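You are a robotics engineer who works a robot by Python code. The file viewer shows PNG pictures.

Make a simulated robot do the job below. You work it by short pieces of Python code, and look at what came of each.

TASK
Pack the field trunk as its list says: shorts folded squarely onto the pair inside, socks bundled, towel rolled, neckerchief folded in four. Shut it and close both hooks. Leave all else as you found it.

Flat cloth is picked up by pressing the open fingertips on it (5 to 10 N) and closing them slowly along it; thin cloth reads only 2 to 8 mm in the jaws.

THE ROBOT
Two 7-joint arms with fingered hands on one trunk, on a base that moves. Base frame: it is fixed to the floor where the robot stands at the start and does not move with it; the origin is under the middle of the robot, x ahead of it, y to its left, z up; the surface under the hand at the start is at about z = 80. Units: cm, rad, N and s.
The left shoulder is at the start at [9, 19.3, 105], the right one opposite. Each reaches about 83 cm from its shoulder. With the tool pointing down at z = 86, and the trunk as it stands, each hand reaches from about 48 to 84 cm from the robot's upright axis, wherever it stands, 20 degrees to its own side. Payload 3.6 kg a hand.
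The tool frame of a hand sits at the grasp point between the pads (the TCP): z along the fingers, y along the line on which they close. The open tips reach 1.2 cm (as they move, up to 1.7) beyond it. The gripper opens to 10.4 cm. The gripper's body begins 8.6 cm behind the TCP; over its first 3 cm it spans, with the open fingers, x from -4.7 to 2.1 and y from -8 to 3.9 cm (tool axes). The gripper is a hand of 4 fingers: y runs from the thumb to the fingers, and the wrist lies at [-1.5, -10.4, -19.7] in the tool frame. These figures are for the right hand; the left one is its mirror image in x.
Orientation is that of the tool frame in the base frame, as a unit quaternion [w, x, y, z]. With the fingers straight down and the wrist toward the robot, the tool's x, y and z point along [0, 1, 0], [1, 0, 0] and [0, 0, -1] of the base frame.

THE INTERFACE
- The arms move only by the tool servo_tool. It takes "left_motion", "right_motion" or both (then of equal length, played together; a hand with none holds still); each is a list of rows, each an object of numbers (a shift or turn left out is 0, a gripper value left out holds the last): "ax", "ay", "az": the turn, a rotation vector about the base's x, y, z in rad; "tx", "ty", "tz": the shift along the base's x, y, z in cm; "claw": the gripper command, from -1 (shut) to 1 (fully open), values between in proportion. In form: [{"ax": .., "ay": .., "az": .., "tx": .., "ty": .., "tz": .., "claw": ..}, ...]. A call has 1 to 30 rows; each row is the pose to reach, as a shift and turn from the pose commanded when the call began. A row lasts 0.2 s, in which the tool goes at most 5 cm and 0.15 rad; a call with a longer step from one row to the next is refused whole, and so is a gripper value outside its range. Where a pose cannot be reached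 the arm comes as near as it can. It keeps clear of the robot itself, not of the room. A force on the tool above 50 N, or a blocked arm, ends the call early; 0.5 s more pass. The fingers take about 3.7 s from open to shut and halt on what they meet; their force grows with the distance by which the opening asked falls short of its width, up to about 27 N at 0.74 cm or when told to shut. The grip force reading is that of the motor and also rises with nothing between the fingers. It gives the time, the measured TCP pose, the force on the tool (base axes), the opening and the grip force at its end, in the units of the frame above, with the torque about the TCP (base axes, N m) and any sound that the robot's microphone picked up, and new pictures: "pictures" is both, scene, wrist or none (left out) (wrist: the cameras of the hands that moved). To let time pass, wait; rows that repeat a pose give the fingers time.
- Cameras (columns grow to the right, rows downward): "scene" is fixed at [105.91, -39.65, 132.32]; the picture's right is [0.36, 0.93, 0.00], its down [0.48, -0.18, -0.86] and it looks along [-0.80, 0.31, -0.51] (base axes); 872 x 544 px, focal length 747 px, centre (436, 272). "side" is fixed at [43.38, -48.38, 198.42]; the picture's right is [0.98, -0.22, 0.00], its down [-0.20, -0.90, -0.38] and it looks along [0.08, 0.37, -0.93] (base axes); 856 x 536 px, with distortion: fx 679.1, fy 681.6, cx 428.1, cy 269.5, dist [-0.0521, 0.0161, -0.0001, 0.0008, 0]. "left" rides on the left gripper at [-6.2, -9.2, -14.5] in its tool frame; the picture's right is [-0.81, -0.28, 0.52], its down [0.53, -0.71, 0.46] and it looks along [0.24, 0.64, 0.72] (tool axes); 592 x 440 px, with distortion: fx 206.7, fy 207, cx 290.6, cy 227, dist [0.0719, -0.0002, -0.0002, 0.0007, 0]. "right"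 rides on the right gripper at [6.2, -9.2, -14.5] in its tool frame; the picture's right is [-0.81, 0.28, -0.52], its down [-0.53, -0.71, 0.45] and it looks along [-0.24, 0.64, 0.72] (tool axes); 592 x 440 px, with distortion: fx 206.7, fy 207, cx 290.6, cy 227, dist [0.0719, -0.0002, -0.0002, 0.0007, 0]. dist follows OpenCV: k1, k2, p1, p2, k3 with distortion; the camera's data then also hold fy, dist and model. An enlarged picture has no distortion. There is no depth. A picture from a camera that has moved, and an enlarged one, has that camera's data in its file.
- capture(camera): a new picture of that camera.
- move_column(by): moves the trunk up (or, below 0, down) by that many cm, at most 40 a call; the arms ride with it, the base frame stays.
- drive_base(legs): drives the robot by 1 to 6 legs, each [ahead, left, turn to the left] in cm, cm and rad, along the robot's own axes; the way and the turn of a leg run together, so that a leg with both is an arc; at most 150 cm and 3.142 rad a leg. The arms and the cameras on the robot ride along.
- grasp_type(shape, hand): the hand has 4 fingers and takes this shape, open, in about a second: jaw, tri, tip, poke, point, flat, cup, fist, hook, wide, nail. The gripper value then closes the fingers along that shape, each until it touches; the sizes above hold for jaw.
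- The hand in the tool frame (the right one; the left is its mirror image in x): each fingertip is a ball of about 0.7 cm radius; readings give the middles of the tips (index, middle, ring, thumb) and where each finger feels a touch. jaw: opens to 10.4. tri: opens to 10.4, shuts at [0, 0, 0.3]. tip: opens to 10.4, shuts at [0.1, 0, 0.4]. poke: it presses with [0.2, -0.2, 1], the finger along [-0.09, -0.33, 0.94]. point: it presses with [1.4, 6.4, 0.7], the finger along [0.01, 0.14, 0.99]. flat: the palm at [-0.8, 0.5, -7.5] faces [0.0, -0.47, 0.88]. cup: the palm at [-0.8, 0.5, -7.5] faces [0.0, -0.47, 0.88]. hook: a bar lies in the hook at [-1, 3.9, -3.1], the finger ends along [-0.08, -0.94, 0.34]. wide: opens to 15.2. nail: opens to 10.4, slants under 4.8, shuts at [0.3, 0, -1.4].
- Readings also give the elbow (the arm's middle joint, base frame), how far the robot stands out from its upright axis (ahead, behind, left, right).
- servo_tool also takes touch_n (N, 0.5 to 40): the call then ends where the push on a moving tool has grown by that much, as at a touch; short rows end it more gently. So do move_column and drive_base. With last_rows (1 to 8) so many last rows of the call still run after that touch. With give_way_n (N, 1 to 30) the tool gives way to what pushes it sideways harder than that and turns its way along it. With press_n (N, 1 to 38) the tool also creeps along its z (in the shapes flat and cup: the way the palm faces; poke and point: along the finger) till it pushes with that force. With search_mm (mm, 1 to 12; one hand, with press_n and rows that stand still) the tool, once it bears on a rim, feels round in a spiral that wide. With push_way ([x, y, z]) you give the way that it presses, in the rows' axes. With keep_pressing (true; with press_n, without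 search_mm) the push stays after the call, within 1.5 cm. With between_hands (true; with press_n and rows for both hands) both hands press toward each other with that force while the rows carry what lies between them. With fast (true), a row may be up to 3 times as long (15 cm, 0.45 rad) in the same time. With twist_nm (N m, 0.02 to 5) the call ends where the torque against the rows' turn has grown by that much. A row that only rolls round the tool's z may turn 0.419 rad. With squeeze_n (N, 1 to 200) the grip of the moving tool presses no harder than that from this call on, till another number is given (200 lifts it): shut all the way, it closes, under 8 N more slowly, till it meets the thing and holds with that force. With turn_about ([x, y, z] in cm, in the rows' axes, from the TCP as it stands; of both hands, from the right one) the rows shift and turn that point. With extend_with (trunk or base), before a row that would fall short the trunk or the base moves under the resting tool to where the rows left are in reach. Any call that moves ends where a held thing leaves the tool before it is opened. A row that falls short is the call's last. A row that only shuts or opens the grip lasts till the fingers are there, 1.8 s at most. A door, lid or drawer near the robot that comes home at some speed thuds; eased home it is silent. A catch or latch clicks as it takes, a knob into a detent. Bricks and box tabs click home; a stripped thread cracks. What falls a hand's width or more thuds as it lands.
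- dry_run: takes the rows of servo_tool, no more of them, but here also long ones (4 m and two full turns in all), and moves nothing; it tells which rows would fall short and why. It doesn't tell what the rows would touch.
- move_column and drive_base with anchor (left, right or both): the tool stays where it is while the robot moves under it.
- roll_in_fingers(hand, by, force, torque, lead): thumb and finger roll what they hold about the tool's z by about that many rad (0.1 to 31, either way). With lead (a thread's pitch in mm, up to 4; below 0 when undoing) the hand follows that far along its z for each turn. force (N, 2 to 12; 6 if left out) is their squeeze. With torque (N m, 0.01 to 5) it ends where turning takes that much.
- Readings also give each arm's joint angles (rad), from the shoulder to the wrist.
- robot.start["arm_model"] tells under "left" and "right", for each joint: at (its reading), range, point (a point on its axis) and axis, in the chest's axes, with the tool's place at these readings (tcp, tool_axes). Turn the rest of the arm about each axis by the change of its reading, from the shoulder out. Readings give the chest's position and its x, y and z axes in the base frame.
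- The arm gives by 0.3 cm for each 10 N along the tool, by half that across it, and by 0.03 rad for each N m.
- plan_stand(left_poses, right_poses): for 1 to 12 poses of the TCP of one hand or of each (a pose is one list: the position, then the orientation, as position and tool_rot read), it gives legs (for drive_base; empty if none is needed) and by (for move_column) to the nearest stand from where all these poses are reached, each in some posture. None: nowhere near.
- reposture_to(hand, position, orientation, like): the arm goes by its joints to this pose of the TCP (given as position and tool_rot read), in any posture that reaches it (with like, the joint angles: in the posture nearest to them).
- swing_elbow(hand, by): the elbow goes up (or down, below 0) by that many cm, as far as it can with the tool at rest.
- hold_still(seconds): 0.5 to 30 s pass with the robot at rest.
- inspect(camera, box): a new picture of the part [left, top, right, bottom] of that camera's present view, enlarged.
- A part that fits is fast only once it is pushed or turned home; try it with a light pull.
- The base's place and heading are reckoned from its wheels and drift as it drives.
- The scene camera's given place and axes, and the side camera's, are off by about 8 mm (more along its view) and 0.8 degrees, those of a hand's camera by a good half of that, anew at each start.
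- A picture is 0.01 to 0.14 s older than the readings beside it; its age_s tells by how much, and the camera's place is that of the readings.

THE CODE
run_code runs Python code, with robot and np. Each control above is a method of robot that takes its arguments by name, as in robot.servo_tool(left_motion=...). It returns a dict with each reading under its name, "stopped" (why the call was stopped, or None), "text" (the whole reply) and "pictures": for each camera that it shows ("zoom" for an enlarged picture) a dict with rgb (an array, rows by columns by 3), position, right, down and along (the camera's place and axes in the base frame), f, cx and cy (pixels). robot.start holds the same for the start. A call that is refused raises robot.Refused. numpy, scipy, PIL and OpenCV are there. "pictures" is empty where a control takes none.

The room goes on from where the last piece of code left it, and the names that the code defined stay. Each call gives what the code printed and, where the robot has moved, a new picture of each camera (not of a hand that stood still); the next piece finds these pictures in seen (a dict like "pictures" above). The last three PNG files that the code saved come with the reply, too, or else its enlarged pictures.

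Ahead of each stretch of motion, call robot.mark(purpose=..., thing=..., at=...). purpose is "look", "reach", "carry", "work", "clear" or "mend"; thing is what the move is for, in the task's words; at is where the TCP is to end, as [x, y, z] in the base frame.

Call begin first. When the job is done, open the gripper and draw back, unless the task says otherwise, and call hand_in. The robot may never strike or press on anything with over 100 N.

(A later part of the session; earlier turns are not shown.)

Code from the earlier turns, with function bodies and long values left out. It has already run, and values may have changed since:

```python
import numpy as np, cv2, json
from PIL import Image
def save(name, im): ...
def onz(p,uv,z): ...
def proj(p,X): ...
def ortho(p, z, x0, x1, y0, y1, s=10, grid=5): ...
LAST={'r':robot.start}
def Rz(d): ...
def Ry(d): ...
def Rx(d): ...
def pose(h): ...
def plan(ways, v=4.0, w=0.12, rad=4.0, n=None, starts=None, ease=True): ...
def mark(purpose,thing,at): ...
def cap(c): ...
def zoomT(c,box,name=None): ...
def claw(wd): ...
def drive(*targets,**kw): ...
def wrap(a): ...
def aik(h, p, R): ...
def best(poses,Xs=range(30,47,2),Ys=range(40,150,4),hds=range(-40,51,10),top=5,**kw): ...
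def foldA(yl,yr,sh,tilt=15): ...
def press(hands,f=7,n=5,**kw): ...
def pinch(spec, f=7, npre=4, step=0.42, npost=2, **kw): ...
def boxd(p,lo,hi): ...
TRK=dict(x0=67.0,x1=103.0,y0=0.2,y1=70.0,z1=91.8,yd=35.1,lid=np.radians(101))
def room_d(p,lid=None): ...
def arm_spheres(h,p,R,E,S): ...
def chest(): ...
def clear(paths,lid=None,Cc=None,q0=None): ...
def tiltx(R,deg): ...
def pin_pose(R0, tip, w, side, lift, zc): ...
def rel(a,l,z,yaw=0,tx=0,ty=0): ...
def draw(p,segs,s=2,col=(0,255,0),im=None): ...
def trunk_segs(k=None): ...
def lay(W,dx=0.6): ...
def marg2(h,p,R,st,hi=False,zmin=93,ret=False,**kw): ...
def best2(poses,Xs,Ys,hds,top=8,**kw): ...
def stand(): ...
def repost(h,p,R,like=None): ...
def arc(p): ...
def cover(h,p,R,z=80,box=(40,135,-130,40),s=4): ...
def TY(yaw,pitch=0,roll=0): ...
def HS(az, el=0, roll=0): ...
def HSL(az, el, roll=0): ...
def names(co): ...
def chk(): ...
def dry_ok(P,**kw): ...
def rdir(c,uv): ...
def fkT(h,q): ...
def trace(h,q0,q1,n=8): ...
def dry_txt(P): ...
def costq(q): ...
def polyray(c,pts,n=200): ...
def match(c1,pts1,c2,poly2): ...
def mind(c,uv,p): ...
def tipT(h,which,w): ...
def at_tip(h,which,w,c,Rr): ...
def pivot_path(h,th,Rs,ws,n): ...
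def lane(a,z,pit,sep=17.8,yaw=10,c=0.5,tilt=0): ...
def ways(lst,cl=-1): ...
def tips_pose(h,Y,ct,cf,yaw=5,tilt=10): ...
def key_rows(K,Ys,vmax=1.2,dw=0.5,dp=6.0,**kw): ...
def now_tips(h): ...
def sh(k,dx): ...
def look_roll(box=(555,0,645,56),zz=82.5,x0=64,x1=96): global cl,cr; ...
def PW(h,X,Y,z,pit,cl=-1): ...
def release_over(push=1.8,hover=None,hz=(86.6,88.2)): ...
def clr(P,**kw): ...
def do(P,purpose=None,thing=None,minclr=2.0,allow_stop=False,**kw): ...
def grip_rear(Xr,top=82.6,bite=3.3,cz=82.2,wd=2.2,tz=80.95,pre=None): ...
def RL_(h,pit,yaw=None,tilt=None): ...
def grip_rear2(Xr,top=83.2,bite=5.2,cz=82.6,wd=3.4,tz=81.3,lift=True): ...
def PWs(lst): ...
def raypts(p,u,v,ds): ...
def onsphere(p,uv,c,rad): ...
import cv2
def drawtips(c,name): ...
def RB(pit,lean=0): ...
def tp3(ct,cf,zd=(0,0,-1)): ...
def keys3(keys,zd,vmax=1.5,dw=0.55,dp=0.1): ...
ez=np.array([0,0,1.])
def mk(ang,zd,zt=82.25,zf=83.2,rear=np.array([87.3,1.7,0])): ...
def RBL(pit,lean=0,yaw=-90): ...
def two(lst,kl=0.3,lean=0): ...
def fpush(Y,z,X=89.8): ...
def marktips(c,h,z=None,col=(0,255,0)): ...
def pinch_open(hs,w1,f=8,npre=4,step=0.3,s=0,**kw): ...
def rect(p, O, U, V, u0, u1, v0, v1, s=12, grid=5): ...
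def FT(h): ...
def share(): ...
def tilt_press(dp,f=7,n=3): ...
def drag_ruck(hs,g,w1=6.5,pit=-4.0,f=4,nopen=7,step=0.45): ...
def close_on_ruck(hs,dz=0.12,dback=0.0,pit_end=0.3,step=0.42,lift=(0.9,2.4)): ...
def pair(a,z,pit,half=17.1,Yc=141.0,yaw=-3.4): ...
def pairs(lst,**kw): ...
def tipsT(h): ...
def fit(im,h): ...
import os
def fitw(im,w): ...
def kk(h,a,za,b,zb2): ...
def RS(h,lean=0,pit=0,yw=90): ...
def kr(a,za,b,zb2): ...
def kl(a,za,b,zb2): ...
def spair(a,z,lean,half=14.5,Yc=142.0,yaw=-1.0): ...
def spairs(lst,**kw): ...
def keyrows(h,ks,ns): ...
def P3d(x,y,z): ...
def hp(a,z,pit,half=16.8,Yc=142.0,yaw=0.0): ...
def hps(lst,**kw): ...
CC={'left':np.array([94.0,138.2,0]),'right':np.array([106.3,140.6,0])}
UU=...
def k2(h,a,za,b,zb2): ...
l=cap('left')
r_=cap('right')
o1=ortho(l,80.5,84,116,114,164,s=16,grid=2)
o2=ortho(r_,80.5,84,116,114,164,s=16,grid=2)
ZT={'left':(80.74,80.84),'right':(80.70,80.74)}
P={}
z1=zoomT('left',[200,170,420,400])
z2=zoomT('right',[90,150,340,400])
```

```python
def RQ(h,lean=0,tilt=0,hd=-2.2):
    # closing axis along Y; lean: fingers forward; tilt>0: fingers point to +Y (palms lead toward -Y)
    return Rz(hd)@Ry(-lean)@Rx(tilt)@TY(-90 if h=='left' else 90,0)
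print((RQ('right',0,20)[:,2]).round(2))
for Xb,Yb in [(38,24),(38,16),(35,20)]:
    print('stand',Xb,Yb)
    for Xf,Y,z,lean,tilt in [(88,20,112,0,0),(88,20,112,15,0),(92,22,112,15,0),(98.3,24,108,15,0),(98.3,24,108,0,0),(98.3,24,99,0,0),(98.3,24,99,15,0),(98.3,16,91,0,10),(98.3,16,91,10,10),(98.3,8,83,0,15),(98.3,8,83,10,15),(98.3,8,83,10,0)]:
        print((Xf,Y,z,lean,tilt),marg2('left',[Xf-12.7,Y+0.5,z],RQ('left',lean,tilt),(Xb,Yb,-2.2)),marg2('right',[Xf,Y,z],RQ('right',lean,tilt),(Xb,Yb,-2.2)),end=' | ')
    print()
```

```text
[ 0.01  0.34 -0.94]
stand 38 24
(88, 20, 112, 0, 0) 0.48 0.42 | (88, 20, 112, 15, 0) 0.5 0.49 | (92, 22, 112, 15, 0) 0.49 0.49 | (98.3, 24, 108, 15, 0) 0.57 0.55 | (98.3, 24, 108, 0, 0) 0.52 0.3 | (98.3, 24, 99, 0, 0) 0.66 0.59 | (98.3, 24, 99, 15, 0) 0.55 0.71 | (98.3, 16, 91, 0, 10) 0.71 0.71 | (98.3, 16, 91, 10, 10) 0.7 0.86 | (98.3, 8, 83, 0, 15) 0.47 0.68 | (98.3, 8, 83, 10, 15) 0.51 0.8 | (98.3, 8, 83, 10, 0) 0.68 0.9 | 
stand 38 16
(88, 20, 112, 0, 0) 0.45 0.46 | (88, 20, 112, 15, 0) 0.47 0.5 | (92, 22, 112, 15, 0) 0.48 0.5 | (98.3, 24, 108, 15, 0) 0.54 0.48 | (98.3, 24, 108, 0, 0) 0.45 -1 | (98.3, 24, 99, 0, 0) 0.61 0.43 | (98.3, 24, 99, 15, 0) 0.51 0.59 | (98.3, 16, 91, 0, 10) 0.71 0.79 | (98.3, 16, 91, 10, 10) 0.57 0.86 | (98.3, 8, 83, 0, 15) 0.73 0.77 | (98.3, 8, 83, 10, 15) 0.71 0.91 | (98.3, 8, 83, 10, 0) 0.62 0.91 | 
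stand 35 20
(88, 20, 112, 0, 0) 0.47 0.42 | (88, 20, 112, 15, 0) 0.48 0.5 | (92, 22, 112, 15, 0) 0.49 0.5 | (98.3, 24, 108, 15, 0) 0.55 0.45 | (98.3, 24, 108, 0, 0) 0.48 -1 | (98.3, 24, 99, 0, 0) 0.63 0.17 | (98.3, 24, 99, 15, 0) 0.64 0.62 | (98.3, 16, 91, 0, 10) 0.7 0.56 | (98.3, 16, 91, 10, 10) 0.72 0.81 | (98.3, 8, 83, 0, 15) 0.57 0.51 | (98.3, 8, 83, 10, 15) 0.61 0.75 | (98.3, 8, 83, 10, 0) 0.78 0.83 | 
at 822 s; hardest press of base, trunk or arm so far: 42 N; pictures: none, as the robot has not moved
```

```python
SP=12.7
def qp(Xf,Y,z,lean=0,tilt=0,hd=-2.2,dyaw=0):
    u=np.array([np.cos(np.radians(hd)),np.sin(np.radians(hd)),0]); f=np.array([Xf,Y,z],float)
    return (f-u*SP,RQ('left',lean,tilt,hd+dyaw),-1),(f,RQ('right',lean,tilt,hd+dyaw),-1)
def qps(lst):
    W=[qp(*x) for x in lst]; return {'left':[w[0] for w in W],'right':[w[1] for w in W]}
b0=np.array([43.01,149.12]); ubb=np.array([np.cos(np.radians(-3.4)),np.sin(np.radians(-3.4))]); vbb=np.array([-ubb[1],ubb[0]])
e=b0+ubb*51.7+vbb*(-2)
P=plan(qps([(104.5,139.2,93,2,0,-4.6,6),(100.5,140.8,102,6,0,-3.8,2),(e[0],e[1],113,10,0,-3.4,0)]),v=2.6,rad=5)
print(e,len(P['left']),dry_txt(P),clr(P))
do(P,'carry','neckerchief',allow_stop=True)
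z1=zoomT('left',[200,170,460,440]); z2=zoomT('right',[90,150,350,420])
save('a.png',np.hstack([fit(z1['rgb'],680),fit(z2['rgb'],680)]))
```

```text
[ 94.5  144.06] 14 dry: every row is in reach (10.8, "left least clearance (np.float64(11.0), 'knuck', 'table', 0) joint margin 0.37 end q [ 2.59  0.55 -1.13  1.86  2.04 -1.4  -0.11]\nright least clearance (np.float64(10.8), 'knuck', 'table', 0) joint margin 0.44 end q [ 2.52  0.48 -1.18  1.4   2.   -1.51 -0.53]\n")
L T [ 81.84 144.86 112.99] y [-0.06 -1.    0.  ] z [ 0.17 -0.01 -0.99] F [-0.08  0.18 -1.2 ] w 1.03 ff 10.9 q [ 2.59  0.55 -1.12  1.85  2.04 -1.4  -0.11]
R T [ 94.45 144.12 113.06] y [ 0.06  1.   -0.  ] z [ 0.17 -0.01 -0.99] F [ 0.56 -1.72 -0.5 ] w 0.74 ff 10.6 q [ 2.53  0.48 -1.19  1.4   2.01 -1.5  -0.53]
t 825.0 base T [ 43.01 149.12] hd -3.4 chest [ 50.02 148.51 106.69] bow 35.0 col [-28.4, 25.2]
   > left joints allow a turn about the tool's z of: [1.571, -0.698]
   > right joints allow a turn about the tool's z of: [1.222, -0.873]
   > hardest press of base, trunk or arm so far: 42 N
   > stops so far: 1
at 826 s; hardest press of base, trunk or arm so far: 42 N; pictures: scene, right, left, side, a.png
```

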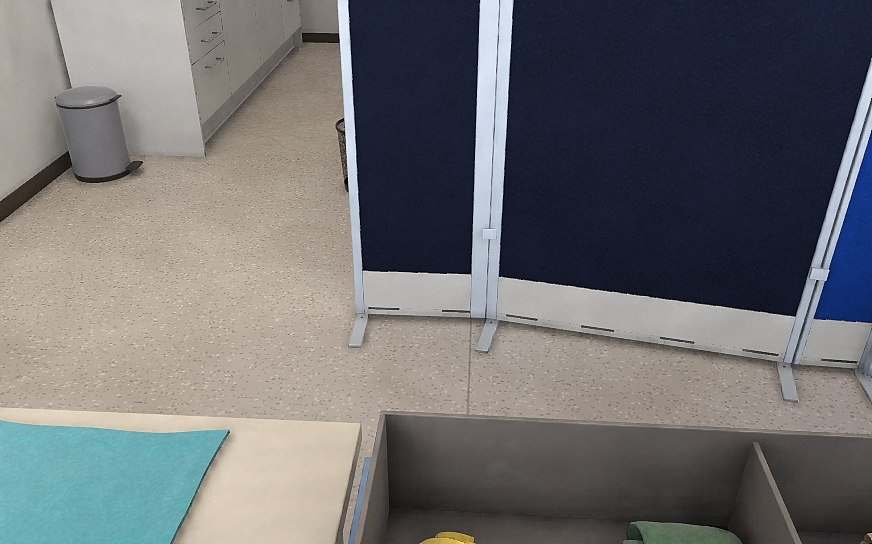

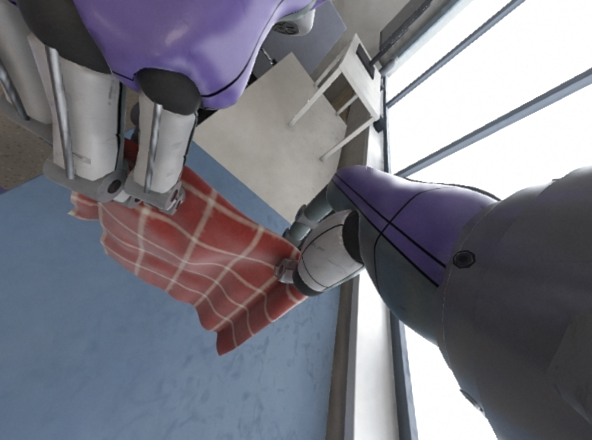

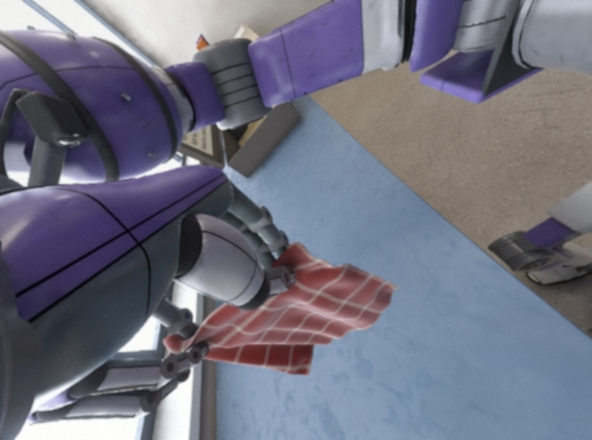

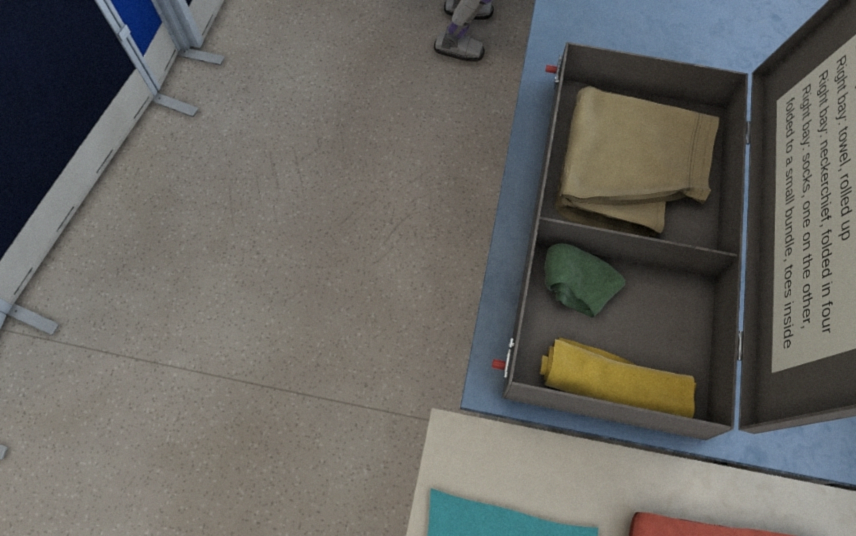

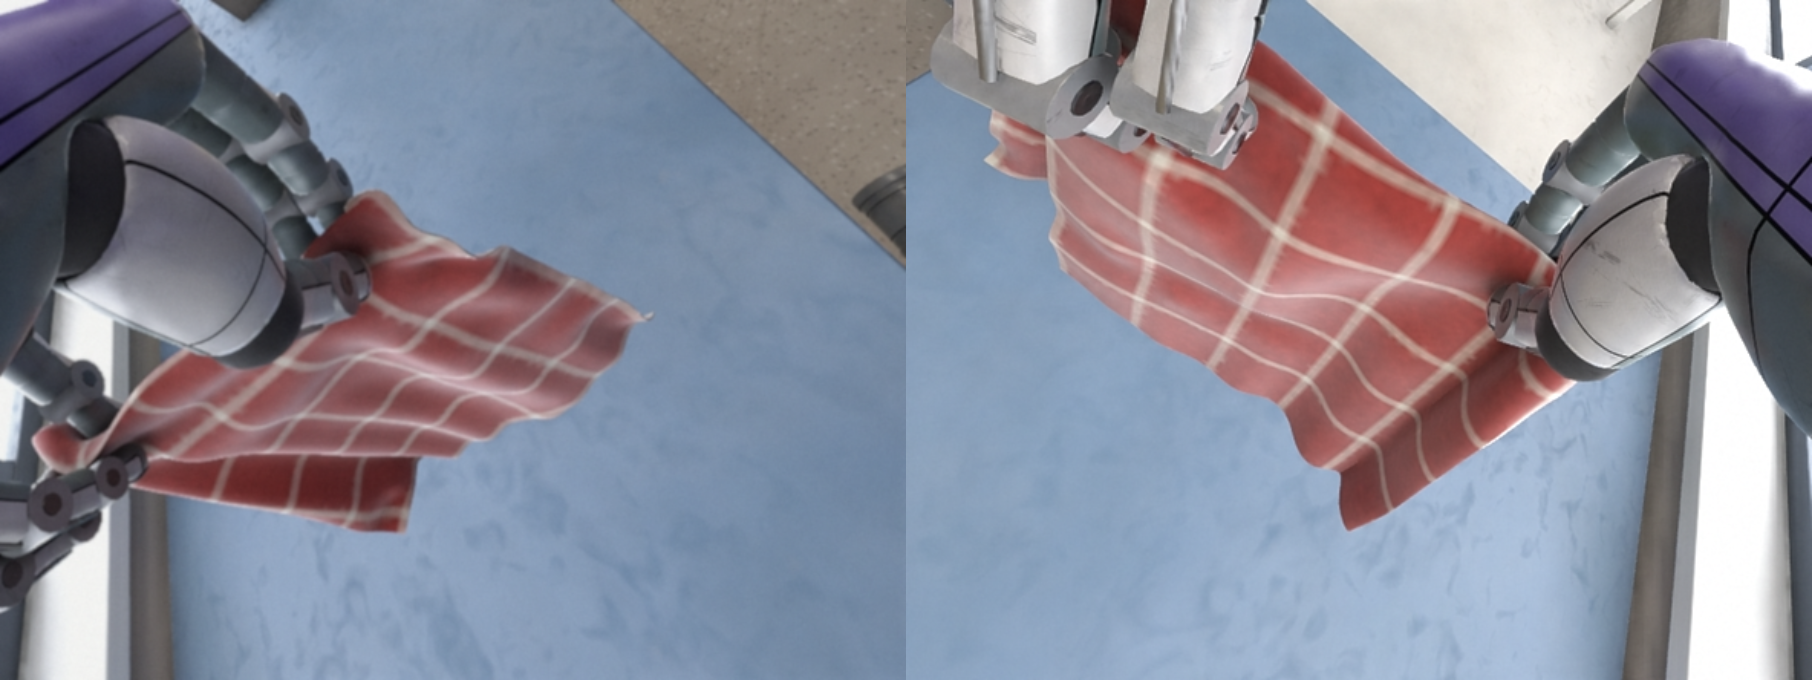

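```python
print([x for x in LAST['r']['text'].split('\n') if 'stands out' in x or 'ahead' in x][:3])
mark('carry','neckerchief',[88.6,17,113])
drive((36.5,21.0,-2.2))
s=cap('side'); l=cap('left'); r_=cap('right')
save('b.png',np.hstack([ortho(l,91.8,58,112,-12,45,s=13,grid=2),ortho(r_,91.8,58,112,-12,45,s=13,grid=2)]))
```

```text
['stands out: [56.0, 29.0, 40.0, 39.0]']
legs [[-0.193, -128.284, 0.022]]
L T [ 75.19  18.71 112.95] y [-0.05 -1.    0.  ] z [ 0.17 -0.01 -0.99] F [ 0.13 -0.05 -0.7 ] w 1.03 ff 11.2 q [ 2.59  0.55 -1.12  1.85  2.04 -1.4  -0.11]
R T [ 87.8   18.01 113.05] y [0.05 1.   0.  ] z [ 0.17 -0.01 -0.99] F [ 0.61 -1.59 -0.6 ] w 0.74 ff 10.4 q [ 2.53  0.49 -1.19  1.4   2.01 -1.5  -0.53]
t 837.4 base T [36.11 22.26] hd -3.0 chest [ 43.33  22.24 106.7 ] bow 35.0 col [-28.4, 25.2]
   > hardest press of base, trunk or arm so far: 42 N
   > stops so far: 1
at 838 s; hardest press of base, trunk or arm so far: 42 N; pictures: scene, right, left, side, b.png
```

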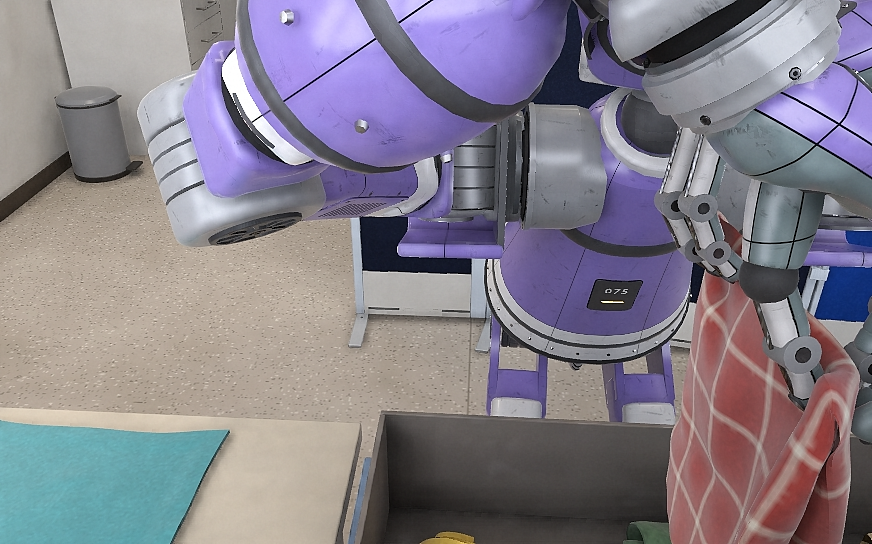

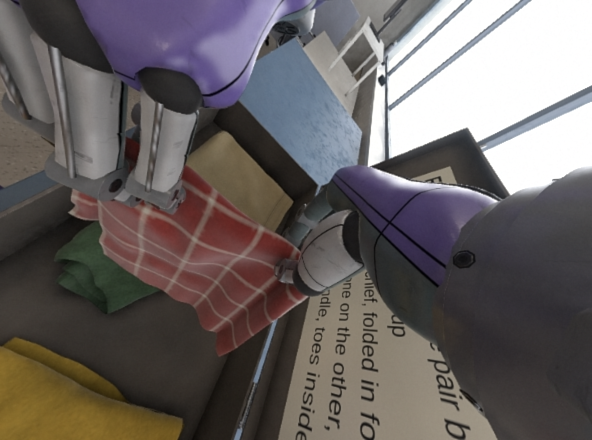

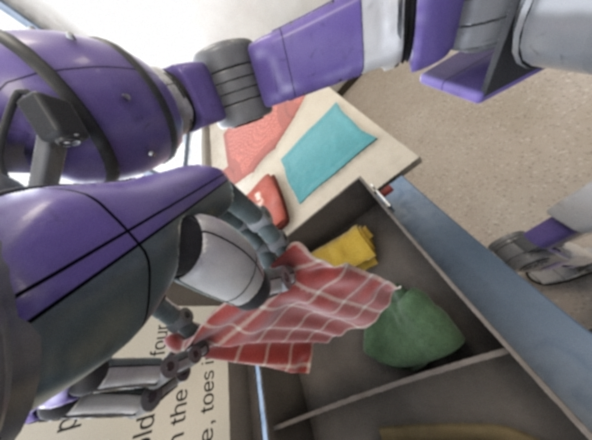

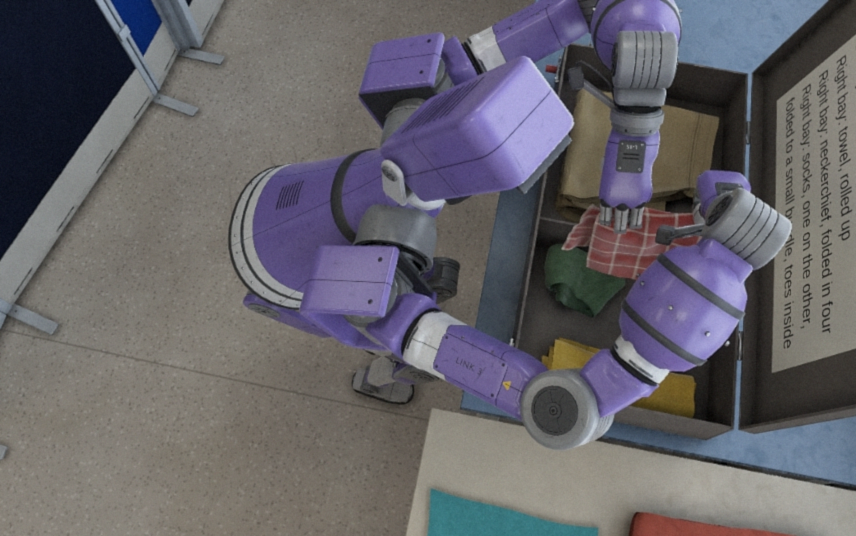

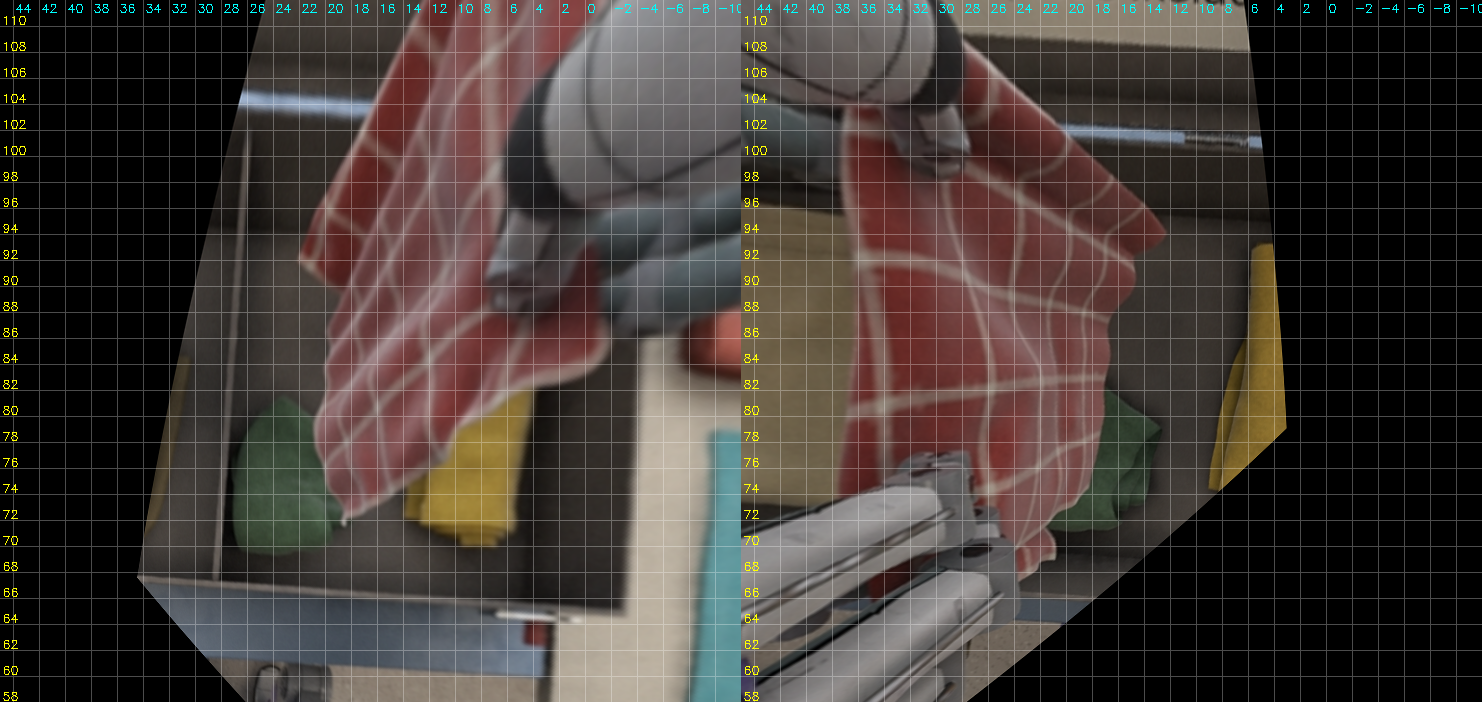

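```python
s0=dict(s); s0['rgb']=np.array(Image.open('c.png').convert('RGB'))
save('a.png',np.hstack([ortho(s0,z,62,108,-4,36,s=15,grid=2) for z in (80.6,83.0,91.8)]))
print(s['position'])
```

```text
[ 59.48 -26.14 198.42]
at 838 s; hardest press of base, trunk or arm so far: 42 N; pictures: a.png
```

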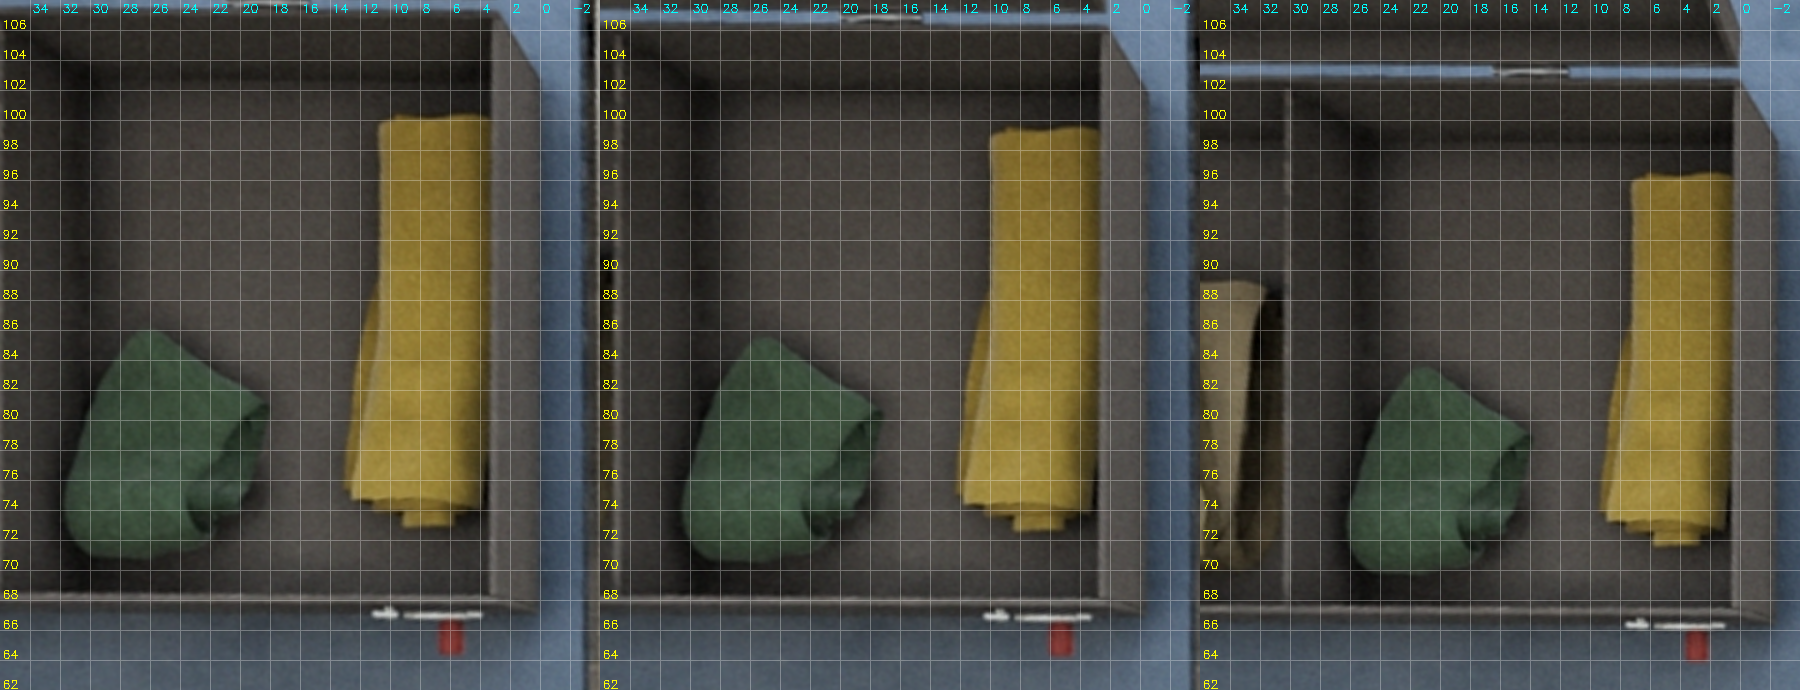

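```python
for nm,c,uv in [('A -Y far',r_,(219,356)),('A2',r_,(217,330)),('A3',r_,(195,305)),('mid',r_,(140,275)),('nearR',r_,(103,252)),('nearR2',r_,(70,213)),('B +Y far',l,(308,374)),('B2',l,(313,346)),('midL',l,(355,330)),('nearL',l,(398,288))]:
    print(nm,[onz(c,uv,z).round(1).tolist() for z in (96.5,98)])
z1=zoomT('side',[540,180,740,310]); z2=zoomT('scene',[620,200,872,544])
save('a.png',np.hstack([fit(z1['rgb'],640),fit(z2['rgb'],640)]))
```

```text
A -Y far [[92.1, 11.9, 96.5], [91.4, 11.8, 98.0]]
A2 [[90.4, 14.4, 96.5], [89.8, 14.1, 98.0]]
A3 [[86.3, 15.9, 96.5], [85.9, 15.6, 98.0]]
mid [[79.1, 16.5, 96.5], [79.1, 16.2, 98.0]]
nearR [[75.0, 17.2, 96.5], [75.1, 16.8, 98.0]]
nearR2 [[70.5, 19.3, 96.5], [70.9, 18.8, 98.0]]
B +Y far [[88.8, 23.1, 96.5], [87.7, 23.3, 98.0]]
B2 [[86.4, 20.5, 96.5], [85.5, 20.9, 98.0]]
midL [[79.3, 21.5, 96.5], [78.7, 21.9, 98.0]]
nearL [[71.4, 20.0, 96.5], [71.2, 20.4, 98.0]]
at 838 s; hardest press of base, trunk or arm so far: 42 N; pictures: none, as the robot has not moved
```

```python
save('v1.png',np.ascontiguousarray(z1['rgb'])); save('v2.png',np.ascontiguousarray(z2['rgb'])); print(os.getcwd(),z1['rgb'].shape,z2['rgb'].shape)
```

```text
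/workdir/runs/start0 (537, 856, 3) (544, 872, 3)
at 838 s; hardest press of base, trunk or arm so far: 42 N; pictures: v1.png, v2.png
```

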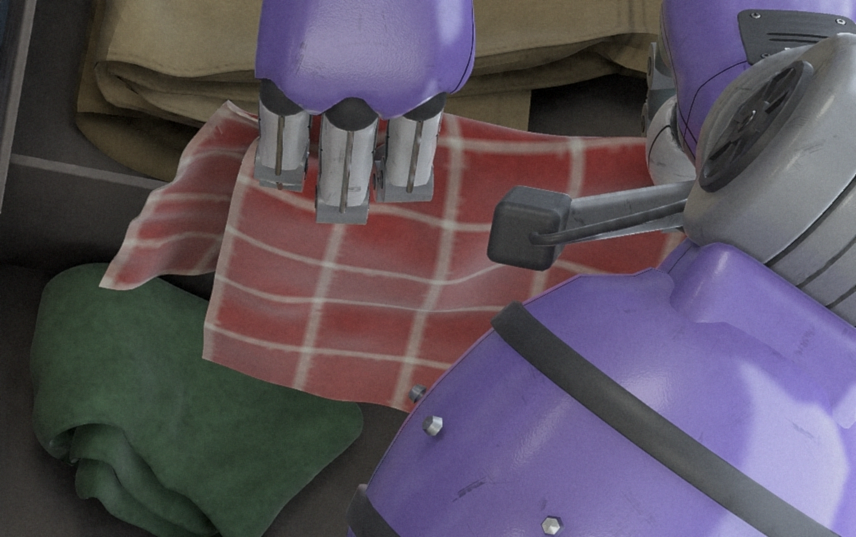

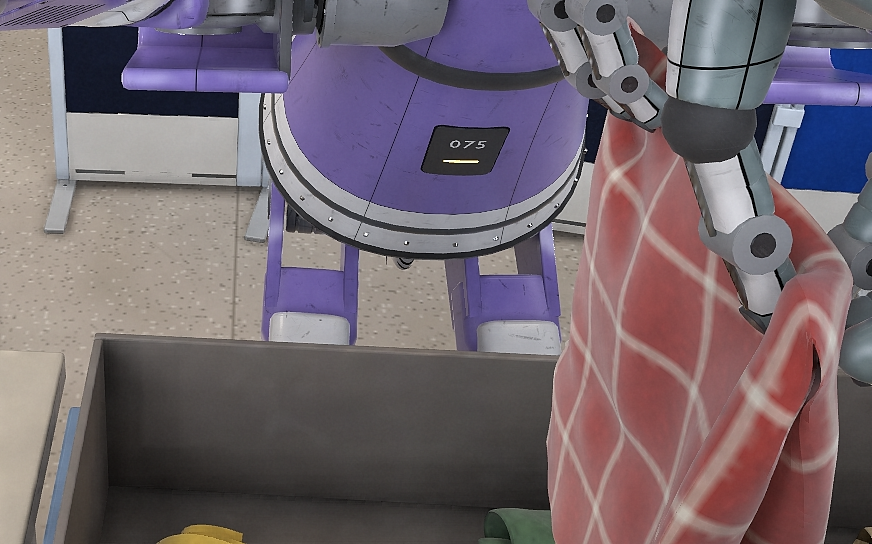

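```python
TK={'O':np.array([64.85,-2.1,0]),'th':-3.7}
def L2T(x,y,z): return TK['O']+Rz(TK['th'])@np.array([x,y,z],float)
def T2L(p): return Rz(-TK['th'])@(np.array(p,float)-TK['O'])
def room_d(p,lid=None):
    a=TRK['lid'] if lid is None else lid; tb=boxd(p,[55,-120,70],[135,186,80]); p=T2L(p); x1,y1,z1,yd=35.9,69.8,91.8,30.2
    D={'front':boxd(p,[0,0,80],[.6,y1,z1]),'back':boxd(p,[x1-.6,0,80],[x1,y1,z1]),'lwall':boxd(p,[0,y1-.6,80],[x1,y1,z1]),'rwall':boxd(p,[0,0,80],[x1,.6,z1]),'div':boxd(p,[0,yd-.3,80],[x1,yd+.3,z1]),'table':tb}
    u=np.array([-np.cos(a),0,np.sin(a)]); n=np.array([np.sin(a),0,np.cos(a)]); q=p-np.array([x1+.5,0,z1])
    D['lid']=boxd(np.array([q@u,p[1],q@n]),[0,0,0],[36.5,y1,3.2])
    kk_=min(D,key=D.get); return D[kk_],kk_
def drawtrunk(c,S=2):
    im=cv2.resize(c['rgb'],None,fx=S,fy=S,interpolation=cv2.INTER_CUBIC)
    segs=[((0,0,91.8),(0,69.8,91.8)),((35.9,0,91.8),(35.9,69.8,91.8)),((0,0,91.8),(35.9,0,91.8)),((0,69.8,91.8),(35.9,69.8,91.8)),((0,30.2,91.8),(35.9,30.2,91.8)),((35.3,.6,80.65),(35.3,29.9,80.65)),((.6,29.9,80.65),(35.3,29.9,80.65))]
    for a,b in segs:
        for t in np.linspace(0,1,60):
            X=L2T(*(np.array(a)*(1-t)+np.array(b)*t))
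            if (X-c['position'])@np.array(c['along'])>3:
                uv=proj(c,X)[0]
                if np.all(np.abs(uv)<1500): cv2.circle(im,(int(uv[0]*S+S/2),int(uv[1]*S+S/2)),1,(0,255,0),-1)
    return im
save('v1.png',drawtrunk(l)); save('v2.png',drawtrunk(r_))
```

```text
at 838 s; hardest press of base, trunk or arm so far: 42 N; pictures: v1.png, v2.png
```

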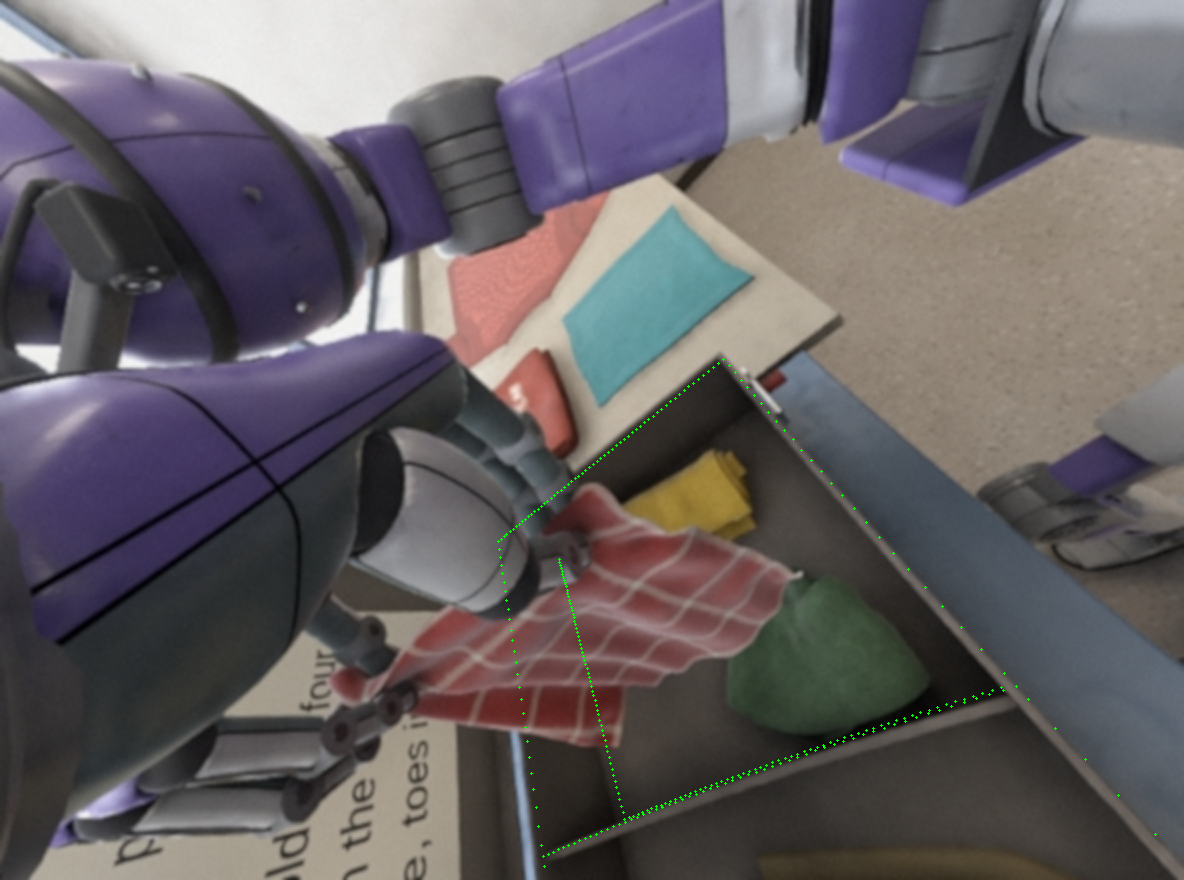

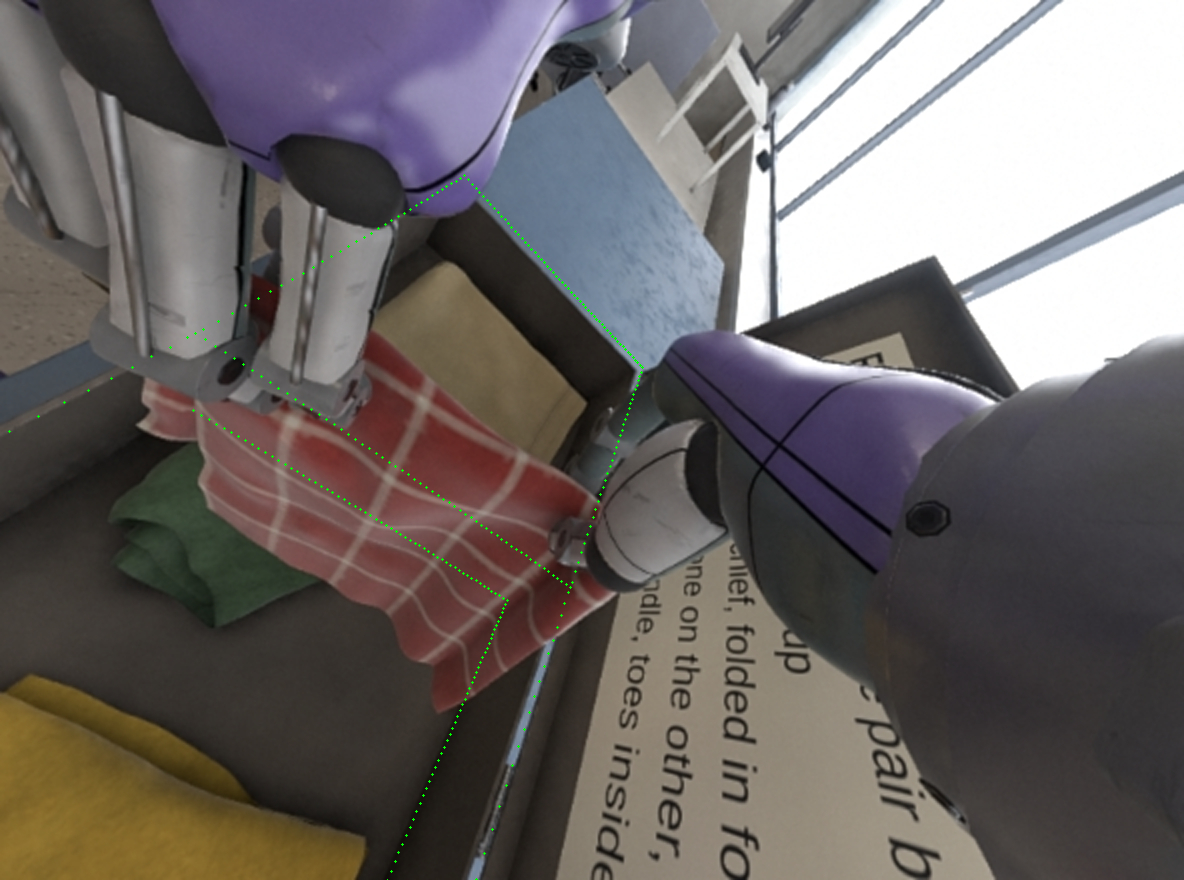

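```python
def bp(x,y,z,lean,tl,tr=None,dzl=0.0):
    tr=tl if tr is None else tr
    return (L2T(x-SP,y,z+dzl),RQ('left',lean,tl,TK['th']),-1),(L2T(x,y,z),RQ('right',lean,tr,TK['th']),-1)
def bps(lst):
    W=[bp(*x) for x in lst]; return {'left':[w[0] for w in W],'right':[w[1] for w in W]}
print(T2L(pose('right')[0]),T2L(pose('left')[0]))
PA=plan(bps([(28.5,20.5,108,12,4),(30.2,21.5,103.5,12,15),(30.2,26.0,101.8,12,28)]),v=2.0,w=0.09,rad=3)
print(len(PA['left']),dry_txt(PA),clr(PA))
st={h:PA[h][-1][:2] for h in PA}
PB=plan(bps([(30.2,25.5,97,12,28),(30.2,22,92.5,12,25,22),(30.2,17,87,12,22,13),(30.2,13.0,83.3,12,18,5)]),v=1.4,rad=3,starts=st)
Pall={h:PA[h]+PB[h] for h in PA}
print(len(PB['left']),dry_txt(Pall),clr(Pall))
```

```text
[ 21.61  21.55 113.05] [  8.98  21.44 112.95]
12 dry: every row is in reach (5.7, "left least clearance (np.float64(13.5), 'upper', 'front', 7) joint margin 0.39 end q [ 2.55  0.42 -1.43  1.72  1.79 -1.59 -0.25]\nright least clearance (np.float64(5.7), 'wrist2', 'lid', 11) joint margin 0.45 end q [ 2.07  0.5  -1.06  1.31  2.09 -1.09 -0.99]\n")
19 dry: every row is in reach (2.0, "left least clearance (np.float64(5.5), 'knuck', 'rwall', 30) joint margin 0.39 end q [ 2.21  0.18 -1.62  1.7   1.41 -1.18 -0.06]\nright least clearance (np.float64(2.0), 'knuck', 'back', 28) joint margin 0.45 end q [ 1.91  0.72 -1.25  1.43  1.85 -1.1  -1.08]\n")
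at 838 s; hardest press of base, trunk or arm so far: 42 N; pictures: scene, side
```

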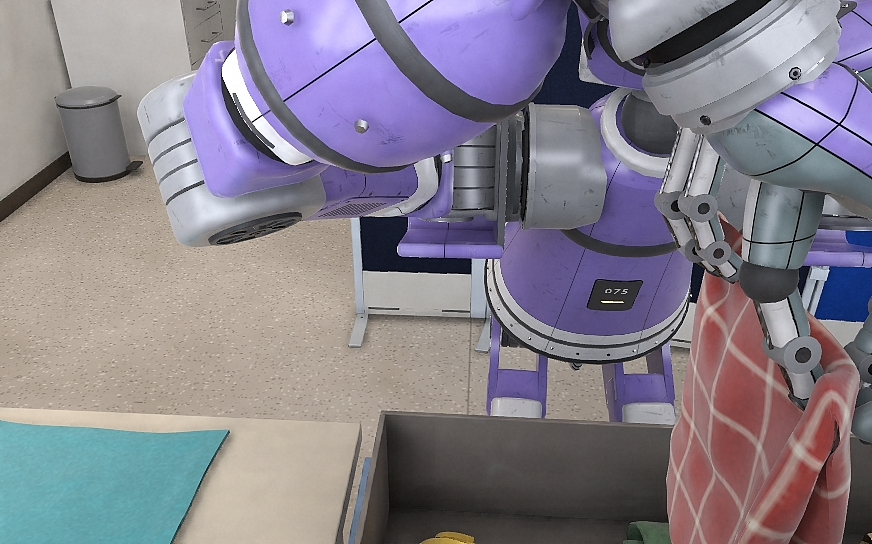

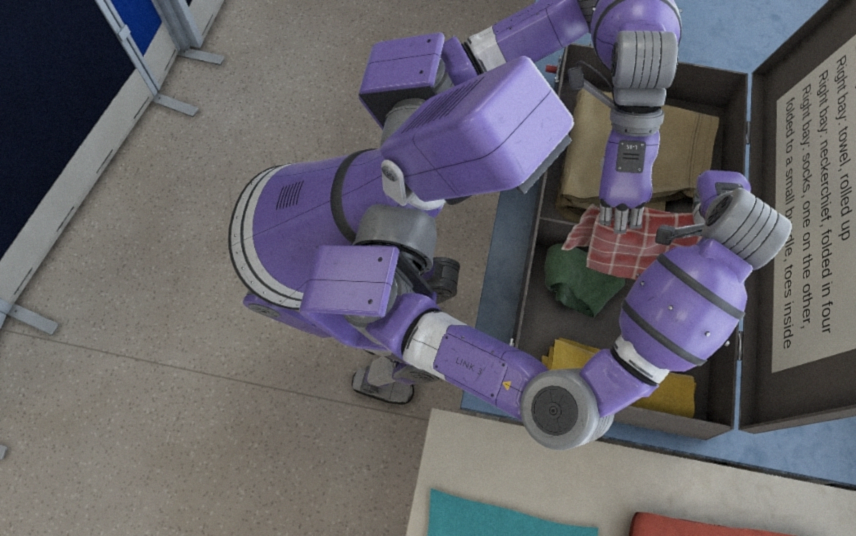

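```python
do(PA,'carry','neckerchief',allow_stop=True)
l=cap('left'); r_=cap('right')
z1=zoomT('left',[180,170,460,440]); z2=zoomT('right',[60,150,350,420]); z3=zoomT('side',[540,200,760,340])
save('v1.png',np.ascontiguousarray(np.hstack([fit(z1['rgb'],600),fit(z2['rgb'],600)]))); save('v2.png',z3['rgb'])
```

```text
L T [ 83.99  22.71 101.83] y [ 0.04 -0.89 -0.46] z [ 0.22  0.46 -0.86] F [ 0.48 -0.33 -1.3 ] w 0.86 ff 11.5 q [ 2.54  0.42 -1.42  1.73  1.77 -1.6  -0.24]
R T [ 96.65  21.89 101.76] y [-0.04  0.89  0.46] z [ 0.21  0.46 -0.86] F [ 0.07 -1.61 -0.5 ] w 0.74 ff 10.6 q [ 2.05  0.49 -1.04  1.31  2.07 -1.1  -0.98]
t 840.9 base T [36.11 22.26] hd -3.0 chest [ 43.35  22.21 106.68] bow 35.1 col [-28.4, 25.2]
   > left joints allow a turn about the tool's z of: [1.745, -2.443]
   > right joints allow a turn about the tool's z of: [1.396, -1.047]
   > hardest press of base, trunk or arm so far: 42 N
   > stops so far: 1
at 841 s; hardest press of base, trunk or arm so far: 42 N; pictures: scene, right, left, side, v1.png, v2.png
```

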